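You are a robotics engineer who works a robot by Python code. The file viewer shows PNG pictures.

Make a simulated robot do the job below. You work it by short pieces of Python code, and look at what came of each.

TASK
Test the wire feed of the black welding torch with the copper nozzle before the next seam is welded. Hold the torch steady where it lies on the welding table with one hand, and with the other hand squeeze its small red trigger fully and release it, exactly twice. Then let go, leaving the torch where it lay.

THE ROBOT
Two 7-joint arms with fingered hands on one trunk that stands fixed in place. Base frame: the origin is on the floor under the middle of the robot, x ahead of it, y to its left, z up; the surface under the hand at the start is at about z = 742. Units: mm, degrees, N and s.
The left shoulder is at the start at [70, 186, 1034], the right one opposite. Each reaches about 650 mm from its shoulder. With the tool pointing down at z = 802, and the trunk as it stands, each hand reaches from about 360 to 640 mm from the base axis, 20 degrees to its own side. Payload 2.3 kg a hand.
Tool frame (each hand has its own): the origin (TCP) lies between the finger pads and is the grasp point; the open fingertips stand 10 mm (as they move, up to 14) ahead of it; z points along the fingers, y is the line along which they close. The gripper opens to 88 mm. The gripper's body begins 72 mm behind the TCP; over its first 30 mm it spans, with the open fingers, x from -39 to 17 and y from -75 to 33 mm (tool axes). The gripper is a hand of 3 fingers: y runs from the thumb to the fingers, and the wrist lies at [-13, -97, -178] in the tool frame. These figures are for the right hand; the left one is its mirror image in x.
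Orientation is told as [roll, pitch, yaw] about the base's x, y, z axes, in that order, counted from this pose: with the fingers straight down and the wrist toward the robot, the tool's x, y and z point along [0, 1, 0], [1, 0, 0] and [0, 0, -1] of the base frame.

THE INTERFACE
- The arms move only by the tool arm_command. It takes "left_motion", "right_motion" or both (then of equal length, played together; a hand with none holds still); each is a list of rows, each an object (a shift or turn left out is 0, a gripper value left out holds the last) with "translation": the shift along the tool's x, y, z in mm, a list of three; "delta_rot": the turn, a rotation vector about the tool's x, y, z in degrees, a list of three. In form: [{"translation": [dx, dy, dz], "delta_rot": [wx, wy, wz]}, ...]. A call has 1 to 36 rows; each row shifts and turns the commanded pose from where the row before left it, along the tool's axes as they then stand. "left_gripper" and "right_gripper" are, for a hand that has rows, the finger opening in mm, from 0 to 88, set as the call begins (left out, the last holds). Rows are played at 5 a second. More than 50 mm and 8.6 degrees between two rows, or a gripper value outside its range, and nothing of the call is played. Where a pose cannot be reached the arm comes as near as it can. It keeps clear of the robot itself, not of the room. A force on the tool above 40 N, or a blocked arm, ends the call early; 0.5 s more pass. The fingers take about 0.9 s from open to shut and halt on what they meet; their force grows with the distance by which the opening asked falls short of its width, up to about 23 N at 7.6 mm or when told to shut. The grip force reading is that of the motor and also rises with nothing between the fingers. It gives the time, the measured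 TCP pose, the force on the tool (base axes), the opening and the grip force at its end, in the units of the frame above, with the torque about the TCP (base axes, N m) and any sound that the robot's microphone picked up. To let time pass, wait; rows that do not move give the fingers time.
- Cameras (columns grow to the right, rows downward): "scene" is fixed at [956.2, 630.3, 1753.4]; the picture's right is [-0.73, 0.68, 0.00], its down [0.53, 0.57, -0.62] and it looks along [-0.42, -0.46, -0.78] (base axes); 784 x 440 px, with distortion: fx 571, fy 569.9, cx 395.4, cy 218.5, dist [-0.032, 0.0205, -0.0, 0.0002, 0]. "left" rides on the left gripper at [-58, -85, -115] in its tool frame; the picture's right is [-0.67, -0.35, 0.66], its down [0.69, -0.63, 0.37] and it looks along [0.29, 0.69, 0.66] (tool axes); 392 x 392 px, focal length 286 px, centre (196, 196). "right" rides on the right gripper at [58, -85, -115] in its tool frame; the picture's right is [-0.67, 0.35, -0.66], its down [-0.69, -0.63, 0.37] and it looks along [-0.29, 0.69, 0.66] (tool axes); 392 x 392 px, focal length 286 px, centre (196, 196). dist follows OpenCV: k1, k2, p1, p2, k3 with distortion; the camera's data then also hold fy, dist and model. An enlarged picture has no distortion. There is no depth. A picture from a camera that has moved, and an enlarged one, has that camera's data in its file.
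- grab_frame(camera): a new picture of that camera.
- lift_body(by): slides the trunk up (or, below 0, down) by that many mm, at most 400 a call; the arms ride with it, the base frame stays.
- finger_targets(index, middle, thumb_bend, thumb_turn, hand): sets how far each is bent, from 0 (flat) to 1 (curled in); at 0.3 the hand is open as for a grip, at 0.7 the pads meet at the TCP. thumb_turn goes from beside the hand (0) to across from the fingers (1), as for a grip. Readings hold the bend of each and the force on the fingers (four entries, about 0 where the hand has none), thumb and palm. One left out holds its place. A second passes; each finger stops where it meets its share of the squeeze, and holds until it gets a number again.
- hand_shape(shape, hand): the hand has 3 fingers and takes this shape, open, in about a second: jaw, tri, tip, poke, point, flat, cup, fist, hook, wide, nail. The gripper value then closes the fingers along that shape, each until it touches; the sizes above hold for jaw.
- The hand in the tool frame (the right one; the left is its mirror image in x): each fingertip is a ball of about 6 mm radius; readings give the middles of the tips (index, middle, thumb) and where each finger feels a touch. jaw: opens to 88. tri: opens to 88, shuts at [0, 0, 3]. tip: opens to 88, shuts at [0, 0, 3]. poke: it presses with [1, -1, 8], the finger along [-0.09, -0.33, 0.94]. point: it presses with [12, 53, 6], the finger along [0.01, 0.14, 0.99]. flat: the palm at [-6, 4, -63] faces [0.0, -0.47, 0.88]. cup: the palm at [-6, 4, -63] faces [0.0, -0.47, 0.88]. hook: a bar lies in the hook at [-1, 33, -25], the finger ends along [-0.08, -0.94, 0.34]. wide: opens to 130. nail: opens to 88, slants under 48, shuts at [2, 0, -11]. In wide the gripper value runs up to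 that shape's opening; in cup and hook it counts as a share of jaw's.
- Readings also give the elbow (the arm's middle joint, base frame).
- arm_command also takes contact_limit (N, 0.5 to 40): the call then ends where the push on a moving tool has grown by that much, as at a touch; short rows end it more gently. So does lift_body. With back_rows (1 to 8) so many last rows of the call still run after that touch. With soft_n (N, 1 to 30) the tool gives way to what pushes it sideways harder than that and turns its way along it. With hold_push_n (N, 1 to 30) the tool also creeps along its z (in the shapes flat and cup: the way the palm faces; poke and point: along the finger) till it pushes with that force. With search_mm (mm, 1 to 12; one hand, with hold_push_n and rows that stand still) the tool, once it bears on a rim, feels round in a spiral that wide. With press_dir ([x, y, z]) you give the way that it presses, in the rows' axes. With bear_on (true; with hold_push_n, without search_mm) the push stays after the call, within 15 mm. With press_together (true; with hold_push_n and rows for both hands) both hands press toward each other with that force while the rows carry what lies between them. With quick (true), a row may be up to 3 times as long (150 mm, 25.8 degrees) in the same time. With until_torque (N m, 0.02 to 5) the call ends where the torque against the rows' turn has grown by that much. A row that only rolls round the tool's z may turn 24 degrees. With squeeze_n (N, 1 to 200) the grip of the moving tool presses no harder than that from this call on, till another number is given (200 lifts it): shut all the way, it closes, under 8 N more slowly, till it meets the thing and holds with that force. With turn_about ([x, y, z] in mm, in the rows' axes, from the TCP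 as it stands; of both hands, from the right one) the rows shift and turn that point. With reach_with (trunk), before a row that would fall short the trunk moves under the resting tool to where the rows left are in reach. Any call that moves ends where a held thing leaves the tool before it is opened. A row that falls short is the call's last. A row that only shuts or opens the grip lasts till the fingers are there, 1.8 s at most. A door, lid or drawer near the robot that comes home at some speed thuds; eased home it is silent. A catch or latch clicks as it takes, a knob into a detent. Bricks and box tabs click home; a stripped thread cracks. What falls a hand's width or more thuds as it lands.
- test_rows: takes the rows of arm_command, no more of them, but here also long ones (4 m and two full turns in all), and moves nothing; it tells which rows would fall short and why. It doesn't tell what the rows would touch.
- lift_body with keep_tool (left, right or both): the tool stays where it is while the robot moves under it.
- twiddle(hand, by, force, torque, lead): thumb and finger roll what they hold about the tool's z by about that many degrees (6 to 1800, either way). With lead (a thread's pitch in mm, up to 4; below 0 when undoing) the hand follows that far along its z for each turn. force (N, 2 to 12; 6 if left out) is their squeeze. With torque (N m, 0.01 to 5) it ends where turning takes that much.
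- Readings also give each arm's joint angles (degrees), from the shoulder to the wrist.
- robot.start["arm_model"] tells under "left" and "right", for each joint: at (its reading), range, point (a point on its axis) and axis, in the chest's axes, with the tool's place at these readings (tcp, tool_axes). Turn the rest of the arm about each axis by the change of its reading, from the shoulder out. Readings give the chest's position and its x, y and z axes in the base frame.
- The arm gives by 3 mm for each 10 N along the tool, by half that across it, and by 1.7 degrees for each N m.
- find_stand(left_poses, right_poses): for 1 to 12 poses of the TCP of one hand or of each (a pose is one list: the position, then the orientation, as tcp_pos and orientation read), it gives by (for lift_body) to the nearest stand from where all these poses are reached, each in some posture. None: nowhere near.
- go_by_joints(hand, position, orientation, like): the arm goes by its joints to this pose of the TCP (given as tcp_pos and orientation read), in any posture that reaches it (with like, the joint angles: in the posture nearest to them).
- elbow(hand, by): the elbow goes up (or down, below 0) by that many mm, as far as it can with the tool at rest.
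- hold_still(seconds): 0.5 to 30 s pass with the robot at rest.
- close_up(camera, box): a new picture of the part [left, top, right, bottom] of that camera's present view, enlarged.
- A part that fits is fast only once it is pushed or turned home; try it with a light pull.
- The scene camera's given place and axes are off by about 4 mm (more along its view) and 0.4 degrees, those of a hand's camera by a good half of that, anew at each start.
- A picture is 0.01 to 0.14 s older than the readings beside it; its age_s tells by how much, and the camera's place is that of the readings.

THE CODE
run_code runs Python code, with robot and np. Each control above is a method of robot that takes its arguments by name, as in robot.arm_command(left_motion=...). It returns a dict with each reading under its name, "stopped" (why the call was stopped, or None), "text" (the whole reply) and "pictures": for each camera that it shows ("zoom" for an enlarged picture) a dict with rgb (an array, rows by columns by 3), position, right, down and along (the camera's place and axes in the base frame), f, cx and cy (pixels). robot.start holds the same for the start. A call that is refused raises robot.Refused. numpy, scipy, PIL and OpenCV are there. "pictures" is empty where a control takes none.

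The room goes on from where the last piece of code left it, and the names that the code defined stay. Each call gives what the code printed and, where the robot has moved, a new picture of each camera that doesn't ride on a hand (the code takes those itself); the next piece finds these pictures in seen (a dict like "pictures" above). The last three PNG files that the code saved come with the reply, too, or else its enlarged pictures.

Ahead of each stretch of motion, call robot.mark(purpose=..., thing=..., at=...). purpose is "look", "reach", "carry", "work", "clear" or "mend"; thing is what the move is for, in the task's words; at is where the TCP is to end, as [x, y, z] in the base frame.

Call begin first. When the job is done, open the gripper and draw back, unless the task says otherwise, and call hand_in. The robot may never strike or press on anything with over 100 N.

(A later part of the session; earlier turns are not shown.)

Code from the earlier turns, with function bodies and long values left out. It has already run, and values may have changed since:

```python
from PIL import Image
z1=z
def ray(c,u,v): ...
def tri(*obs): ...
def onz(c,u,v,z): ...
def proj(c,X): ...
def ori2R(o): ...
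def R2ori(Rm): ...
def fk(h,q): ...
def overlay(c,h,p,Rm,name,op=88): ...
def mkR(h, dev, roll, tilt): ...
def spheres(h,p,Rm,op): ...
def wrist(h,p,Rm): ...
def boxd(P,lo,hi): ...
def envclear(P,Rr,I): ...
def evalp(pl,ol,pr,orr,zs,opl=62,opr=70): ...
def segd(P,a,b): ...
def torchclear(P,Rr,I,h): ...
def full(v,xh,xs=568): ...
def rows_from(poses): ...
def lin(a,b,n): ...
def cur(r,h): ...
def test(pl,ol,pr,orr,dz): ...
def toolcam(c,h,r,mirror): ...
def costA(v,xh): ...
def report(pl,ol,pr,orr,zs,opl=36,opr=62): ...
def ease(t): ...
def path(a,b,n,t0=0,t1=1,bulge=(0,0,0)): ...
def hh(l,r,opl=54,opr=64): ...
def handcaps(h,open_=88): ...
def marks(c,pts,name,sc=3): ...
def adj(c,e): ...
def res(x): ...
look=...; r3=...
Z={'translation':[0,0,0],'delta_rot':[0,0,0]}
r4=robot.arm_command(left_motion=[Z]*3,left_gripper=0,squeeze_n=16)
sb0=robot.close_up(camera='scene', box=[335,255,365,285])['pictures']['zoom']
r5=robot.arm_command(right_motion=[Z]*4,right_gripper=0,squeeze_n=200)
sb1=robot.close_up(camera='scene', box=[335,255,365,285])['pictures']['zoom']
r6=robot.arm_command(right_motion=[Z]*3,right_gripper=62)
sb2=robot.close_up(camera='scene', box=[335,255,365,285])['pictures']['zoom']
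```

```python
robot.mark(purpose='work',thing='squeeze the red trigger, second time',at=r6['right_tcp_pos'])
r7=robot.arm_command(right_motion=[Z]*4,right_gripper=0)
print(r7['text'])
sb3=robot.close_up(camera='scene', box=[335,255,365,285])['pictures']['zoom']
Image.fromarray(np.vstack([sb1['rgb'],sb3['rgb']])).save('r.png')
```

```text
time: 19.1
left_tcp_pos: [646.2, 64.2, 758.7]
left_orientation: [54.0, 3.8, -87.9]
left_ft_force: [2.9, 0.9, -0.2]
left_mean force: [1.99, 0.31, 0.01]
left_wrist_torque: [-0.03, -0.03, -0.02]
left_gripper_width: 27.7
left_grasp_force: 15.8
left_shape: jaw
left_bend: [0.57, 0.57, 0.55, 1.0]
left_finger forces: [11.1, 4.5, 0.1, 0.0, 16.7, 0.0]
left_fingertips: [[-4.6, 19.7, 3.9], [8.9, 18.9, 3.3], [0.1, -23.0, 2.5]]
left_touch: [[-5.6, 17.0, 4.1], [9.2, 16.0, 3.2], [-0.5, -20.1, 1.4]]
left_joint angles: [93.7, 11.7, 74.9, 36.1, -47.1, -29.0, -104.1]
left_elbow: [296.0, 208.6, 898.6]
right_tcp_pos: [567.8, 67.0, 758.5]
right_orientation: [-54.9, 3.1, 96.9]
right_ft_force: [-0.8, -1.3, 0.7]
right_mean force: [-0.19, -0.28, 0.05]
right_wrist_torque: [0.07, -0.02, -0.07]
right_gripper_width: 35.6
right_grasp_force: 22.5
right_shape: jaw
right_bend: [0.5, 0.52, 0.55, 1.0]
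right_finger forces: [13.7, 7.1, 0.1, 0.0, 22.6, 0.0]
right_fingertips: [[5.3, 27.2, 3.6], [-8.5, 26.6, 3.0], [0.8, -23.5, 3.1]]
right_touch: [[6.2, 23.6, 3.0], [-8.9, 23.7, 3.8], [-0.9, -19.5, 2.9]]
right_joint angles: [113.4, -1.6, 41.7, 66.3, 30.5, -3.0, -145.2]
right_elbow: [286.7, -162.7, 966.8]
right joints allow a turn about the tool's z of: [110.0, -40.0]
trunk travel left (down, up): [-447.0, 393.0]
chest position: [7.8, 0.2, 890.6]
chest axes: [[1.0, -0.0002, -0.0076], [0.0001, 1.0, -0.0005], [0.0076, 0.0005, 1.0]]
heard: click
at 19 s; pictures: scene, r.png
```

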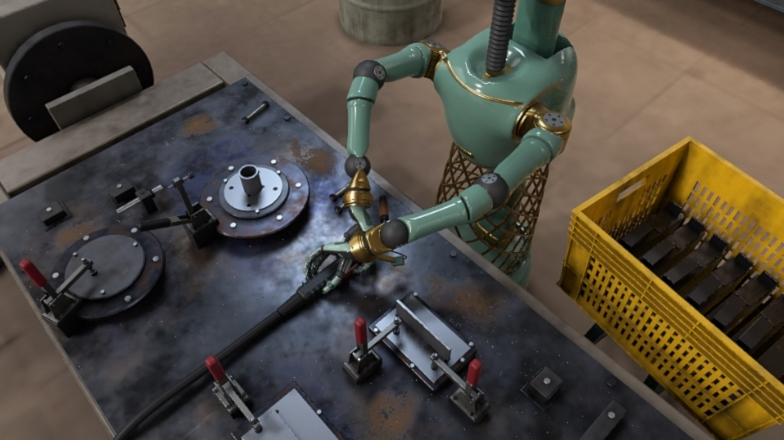

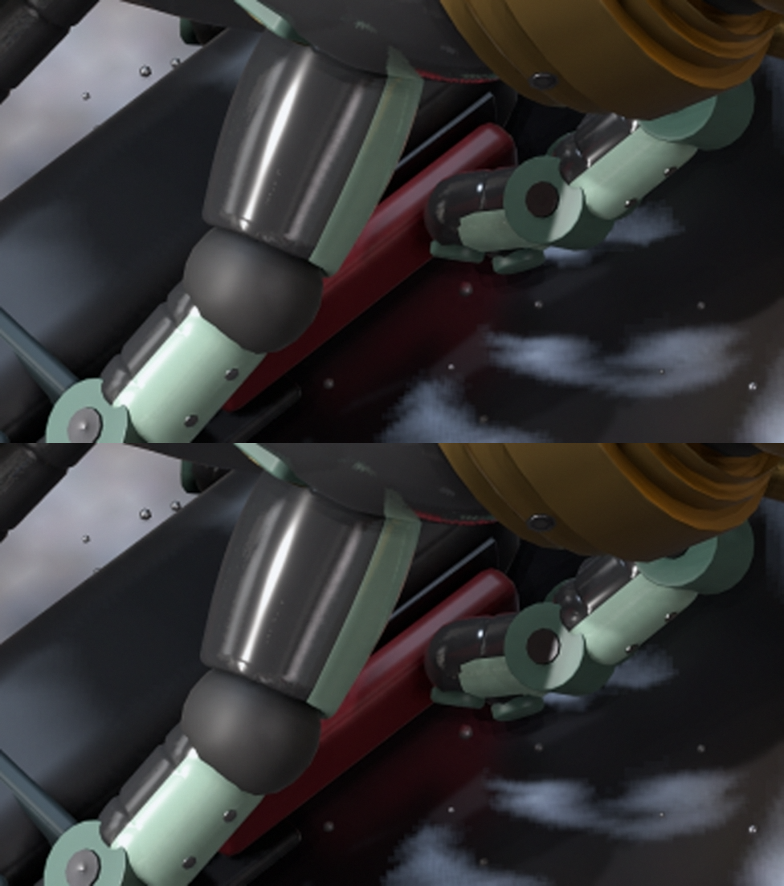

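```python
robot.mark(purpose='work',thing='release the red trigger, second time',at=r7['right_tcp_pos'])
r8=robot.arm_command(right_motion=[Z]*3,right_gripper=68)
print({k:r8[k] for k in('stopped','right_gripper_width','right_finger forces','right_tcp_pos','right_ft_force','left_finger forces')}, [x for x in r8['text'].split('\n') if 'heard' in x])
sb4=robot.close_up(camera='scene', box=[335,255,365,285])['pictures']['zoom']
if r8['stopped'] is None and max(r8['right_finger forces'])<1:
    robot.mark(purpose='clear',thing='let go of the welding torch',at=r8['left_tcp_pos'])
    r9=robot.arm_command(left_motion=[Z]*3,left_gripper=60)
    print(r9['text']);look(r9)
Image.fromarray(sb4['rgb']).save('r.png')
```

```text
{'stopped': None, 'right_gripper_width': 65.1, 'right_finger forces': [0.1, 0.1, 0.0, 0.0, 0.0, 0.0], 'right_tcp_pos': [567.7, 67.5, 758.2], 'right_ft_force': [0.2, -0.1, -0.2], 'left_finger forces': [11.3, 4.9, 0.0, 0.0, 16.2, 0.1]} []
time: 22.3
left_tcp_pos: [646.6, 64.3, 759.2]
left_orientation: [54.0, 3.9, -87.8]
left_ft_force: [-0.1, -0.7, -0.2]
left_mean force: [0.52, -0.11, -0.4]
left_wrist_torque: [-0.03, -0.01, -0.01]
left_gripper_width: 62.8
left_grasp_force: 0.0
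left_shape: jaw
left_bend: [0.43, 0.43, 0.41, 0.99]
left_finger forces: [0.0, 0.0, 0.0, 0.0, 0.0, 0.0]
left_fingertips: [[-5.0, 35.4, 3.3], [8.6, 36.1, 4.6], [0.5, -36.8, 2.5]]
left_joint angles: [93.7, 11.7, 74.7, 36.1, -47.1, -29.0, -104.0]
left_elbow: [301.2, 210.5, 900.3]
right_tcp_pos: [567.4, 67.5, 758.2]
right_orientation: [-54.9, 3.2, 97.0]
right_ft_force: [0.1, 0.7, -0.7]
right_mean force: [0.07, 0.0, 0.07]
right_wrist_torque: [-0.01, -0.02, 0.03]
right_gripper_width: 65.1
right_grasp_force: 0.0
right_shape: jaw
right_bend: [0.39, 0.39, 0.42, 0.98]
right_finger forces: [0.1, 0.0, 0.1, 0.1, 0.0, 0.0]
right_fingertips: [[4.9, 40.1, 3.9], [-9.3, 39.7, 3.7], [-0.3, -40.4, 2.0]]
right_joint angles: [113.3, -1.7, 41.5, 65.9, 30.5, -3.4, -145.1]
right_elbow: [286.7, -162.7, 966.8]
left joints allow a turn about the tool's z of: [0.0, -40.0]
trunk travel left (down, up): [-447.0, 393.0]
chest position: [5.7, 0.4, 890.6]
chest axes: [[1.0, 0.0, -0.0067], [0.0, 1.0, -0.0008], [0.0067, 0.0008, 1.0]]
left [[647.7, 29.4, 750.8], [656.8, 28.4, 761.0], [647.5, 101.1, 760.6]]
right [[562.9, 106.9, 749.7], [570.8, 108.2, 761.5], [574.1, 27.6, 759.6]]
at 22 s; pictures: scene, l.png, s.png, r.png
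```

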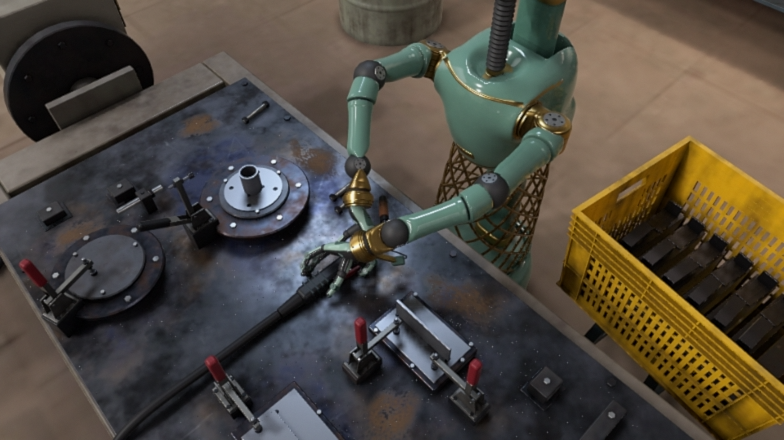

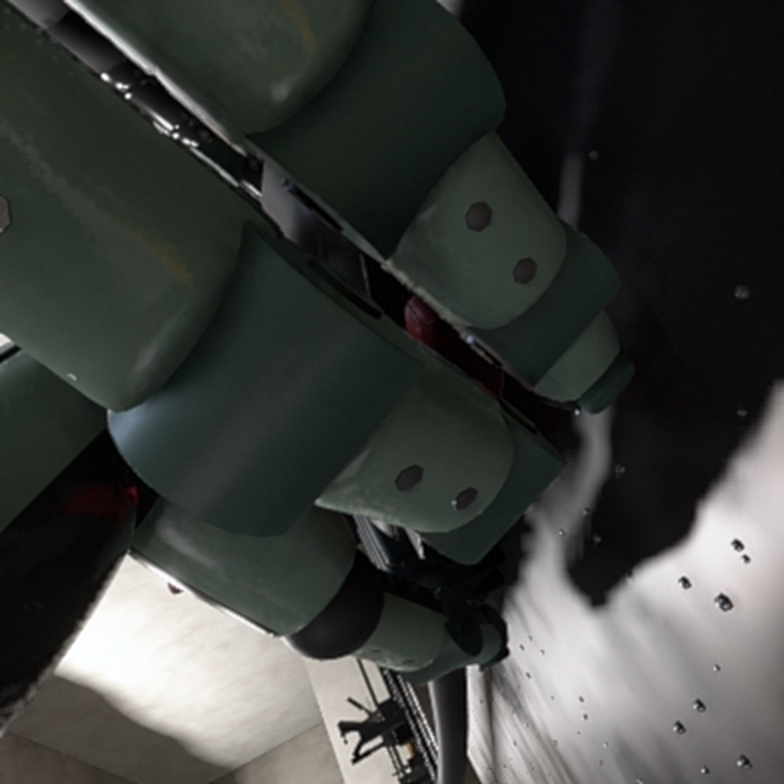

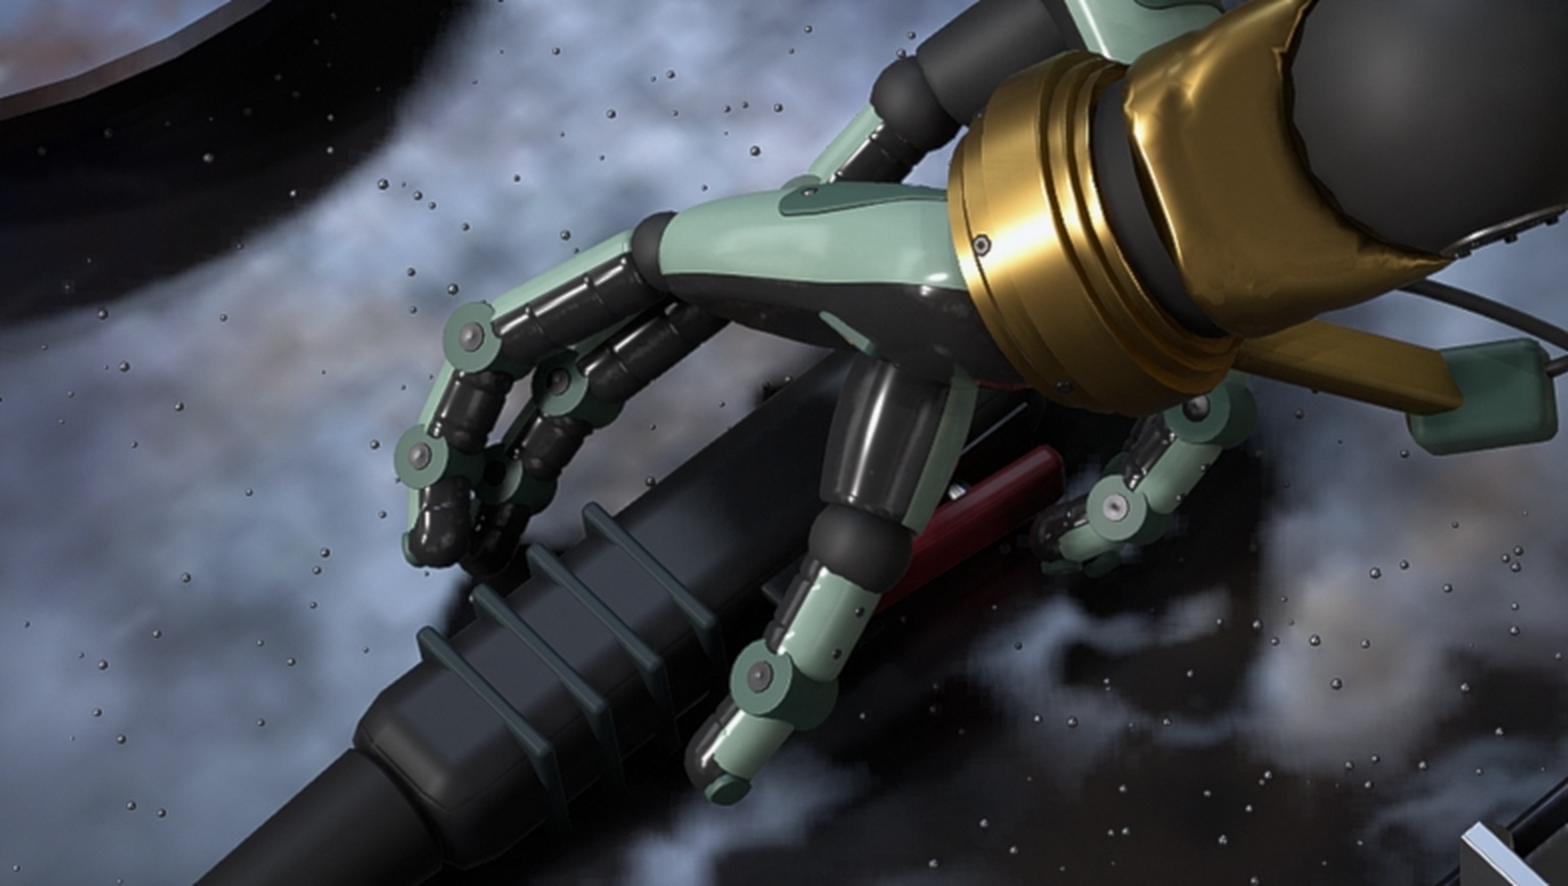

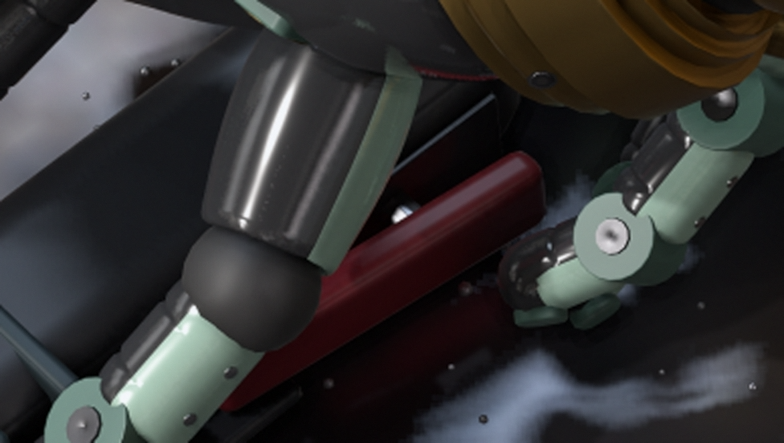

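```python
a=cur(r9,'left');b=cur(r9,'right')
def retreat(a,dx,dy,dz,n=12):
    out=[]
    for t in np.linspace(0,1,n+1):
        u=float(ease(t));out.append((a[0]+np.array([dx*(0.3*u+0.7*u*u),dy*u**3,dz*(1.3*u-0.3*u*u)]),a[1]))
    return out
l=retreat(a,-80,15,175);r=retreat(b,-80,-15,145)
c=hh(l,r,62,66);print(c)
t=robot.test_rows(left_motion=rows_from(l),right_motion=rows_from(r))['text'];print(t)
if t.startswith('every') and c.min()>7:
    robot.mark(purpose='clear',thing='welding torch',at=l[-1][0].tolist())
    r10=robot.arm_command(left_motion=rows_from(l),right_motion=rows_from(r))
    print(r10['text'])
    e1=robot.close_up(camera='scene', box=[270,180,410,320])['pictures']['zoom']
    Image.fromarray(np.vstack([z1['rgb'],e1['rgb']])).save('end.png')
```

```text
[11. 12. 13. 15. 18. 21. 25. 29. 34. 38. 40. 41. 41.]
every row is in reach
left fingertips at the last pose, as now bent (base frame): [[567.0, 43.0, 925.0], [576.0, 43.0, 936.0], [567.0, 116.0, 935.0]]
right fingertips at the last pose, as now bent (base frame): [[483.0, 93.0, 897.0], [490.0, 94.0, 908.0], [494.0, 13.0, 906.0]]
time: 25.9
left_tcp_pos: [566.7, 80.2, 933.8]
left_orientation: [54.0, 3.9, -87.8]
left_ft_force: [0.5, 0.2, 0.4]
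left_wrist_torque: [0.01, 0.02, 0.0]
left_gripper_width: 62.8
left_grasp_force: 0.0
left_shape: jaw
left_bend: [0.43, 0.43, 0.41, 0.99]
left_finger forces: [0.1, 0.0, 0.1, 0.0, 0.0, 0.1]
left_fingertips: [[-5.0, 35.4, 3.3], [8.6, 36.1, 4.6], [0.5, -36.8, 2.5]]
left_joint angles: [130.4, 26.0, 62.0, 68.4, -49.2, -37.3, -75.8]
left_elbow: [240.3, 267.7, 1020.9]
right_tcp_pos: [487.1, 51.1, 905.1]
right_orientation: [-54.9, 3.2, 97.0]
right_ft_force: [0.5, -0.1, -0.4]
right_wrist_torque: [0.03, 0.0, -0.01]
right_gripper_width: 65.1
right_grasp_force: 0.0
right_shape: jaw
right_bend: [0.39, 0.39, 0.42, 0.98]
right_finger forces: [0.0, 0.0, 0.0, 0.1, 0.1, 0.0]
right_fingertips: [[4.9, 40.1, 3.9], [-9.3, 39.7, 3.7], [-0.3, -40.4, 2.0]]
right_joint angles: [153.5, -0.1, 33.6, 90.7, 39.2, -12.2, -129.5]
right_elbow: [190.8, -175.2, 1086.3]
left joints allow a turn about the tool's z of: [30.0, -70.0]
right joints allow a turn about the tool's z of: [170.0, -30.0]
trunk travel left (down, up): [-447.0, 393.0]
chest position: [4.0, 1.4, 888.4]
chest axes: [[1.0, 0.0, -0.0053], [0.0, 1.0, -0.001], [0.0053, 0.001, 1.0]]
at 26 s; pictures: scene, end.png
```

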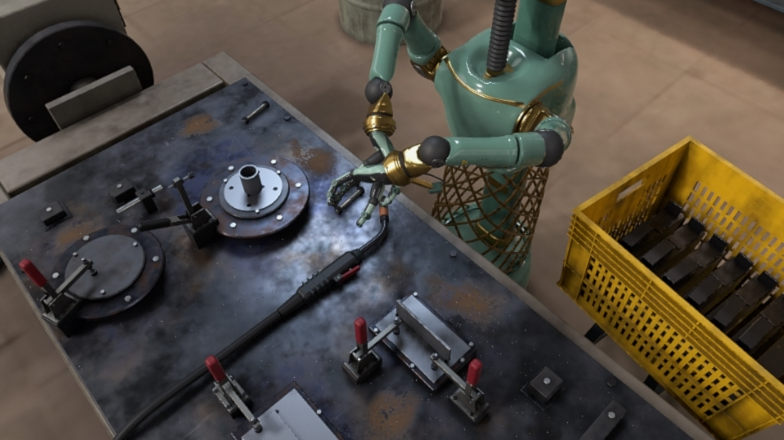

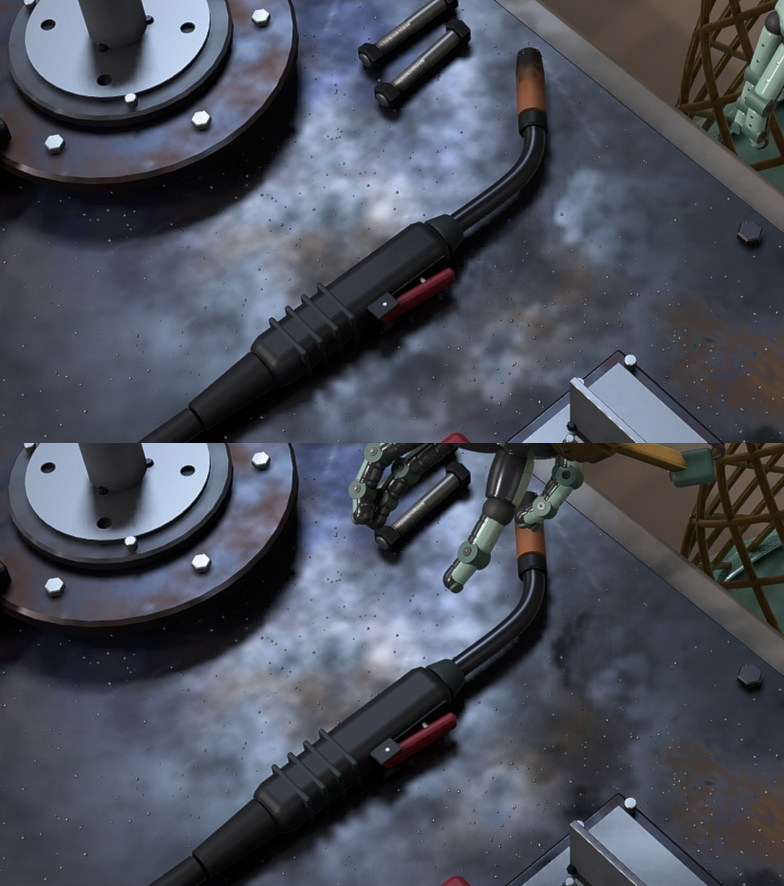

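Request:
hand_in()

```text
Handed in.
```

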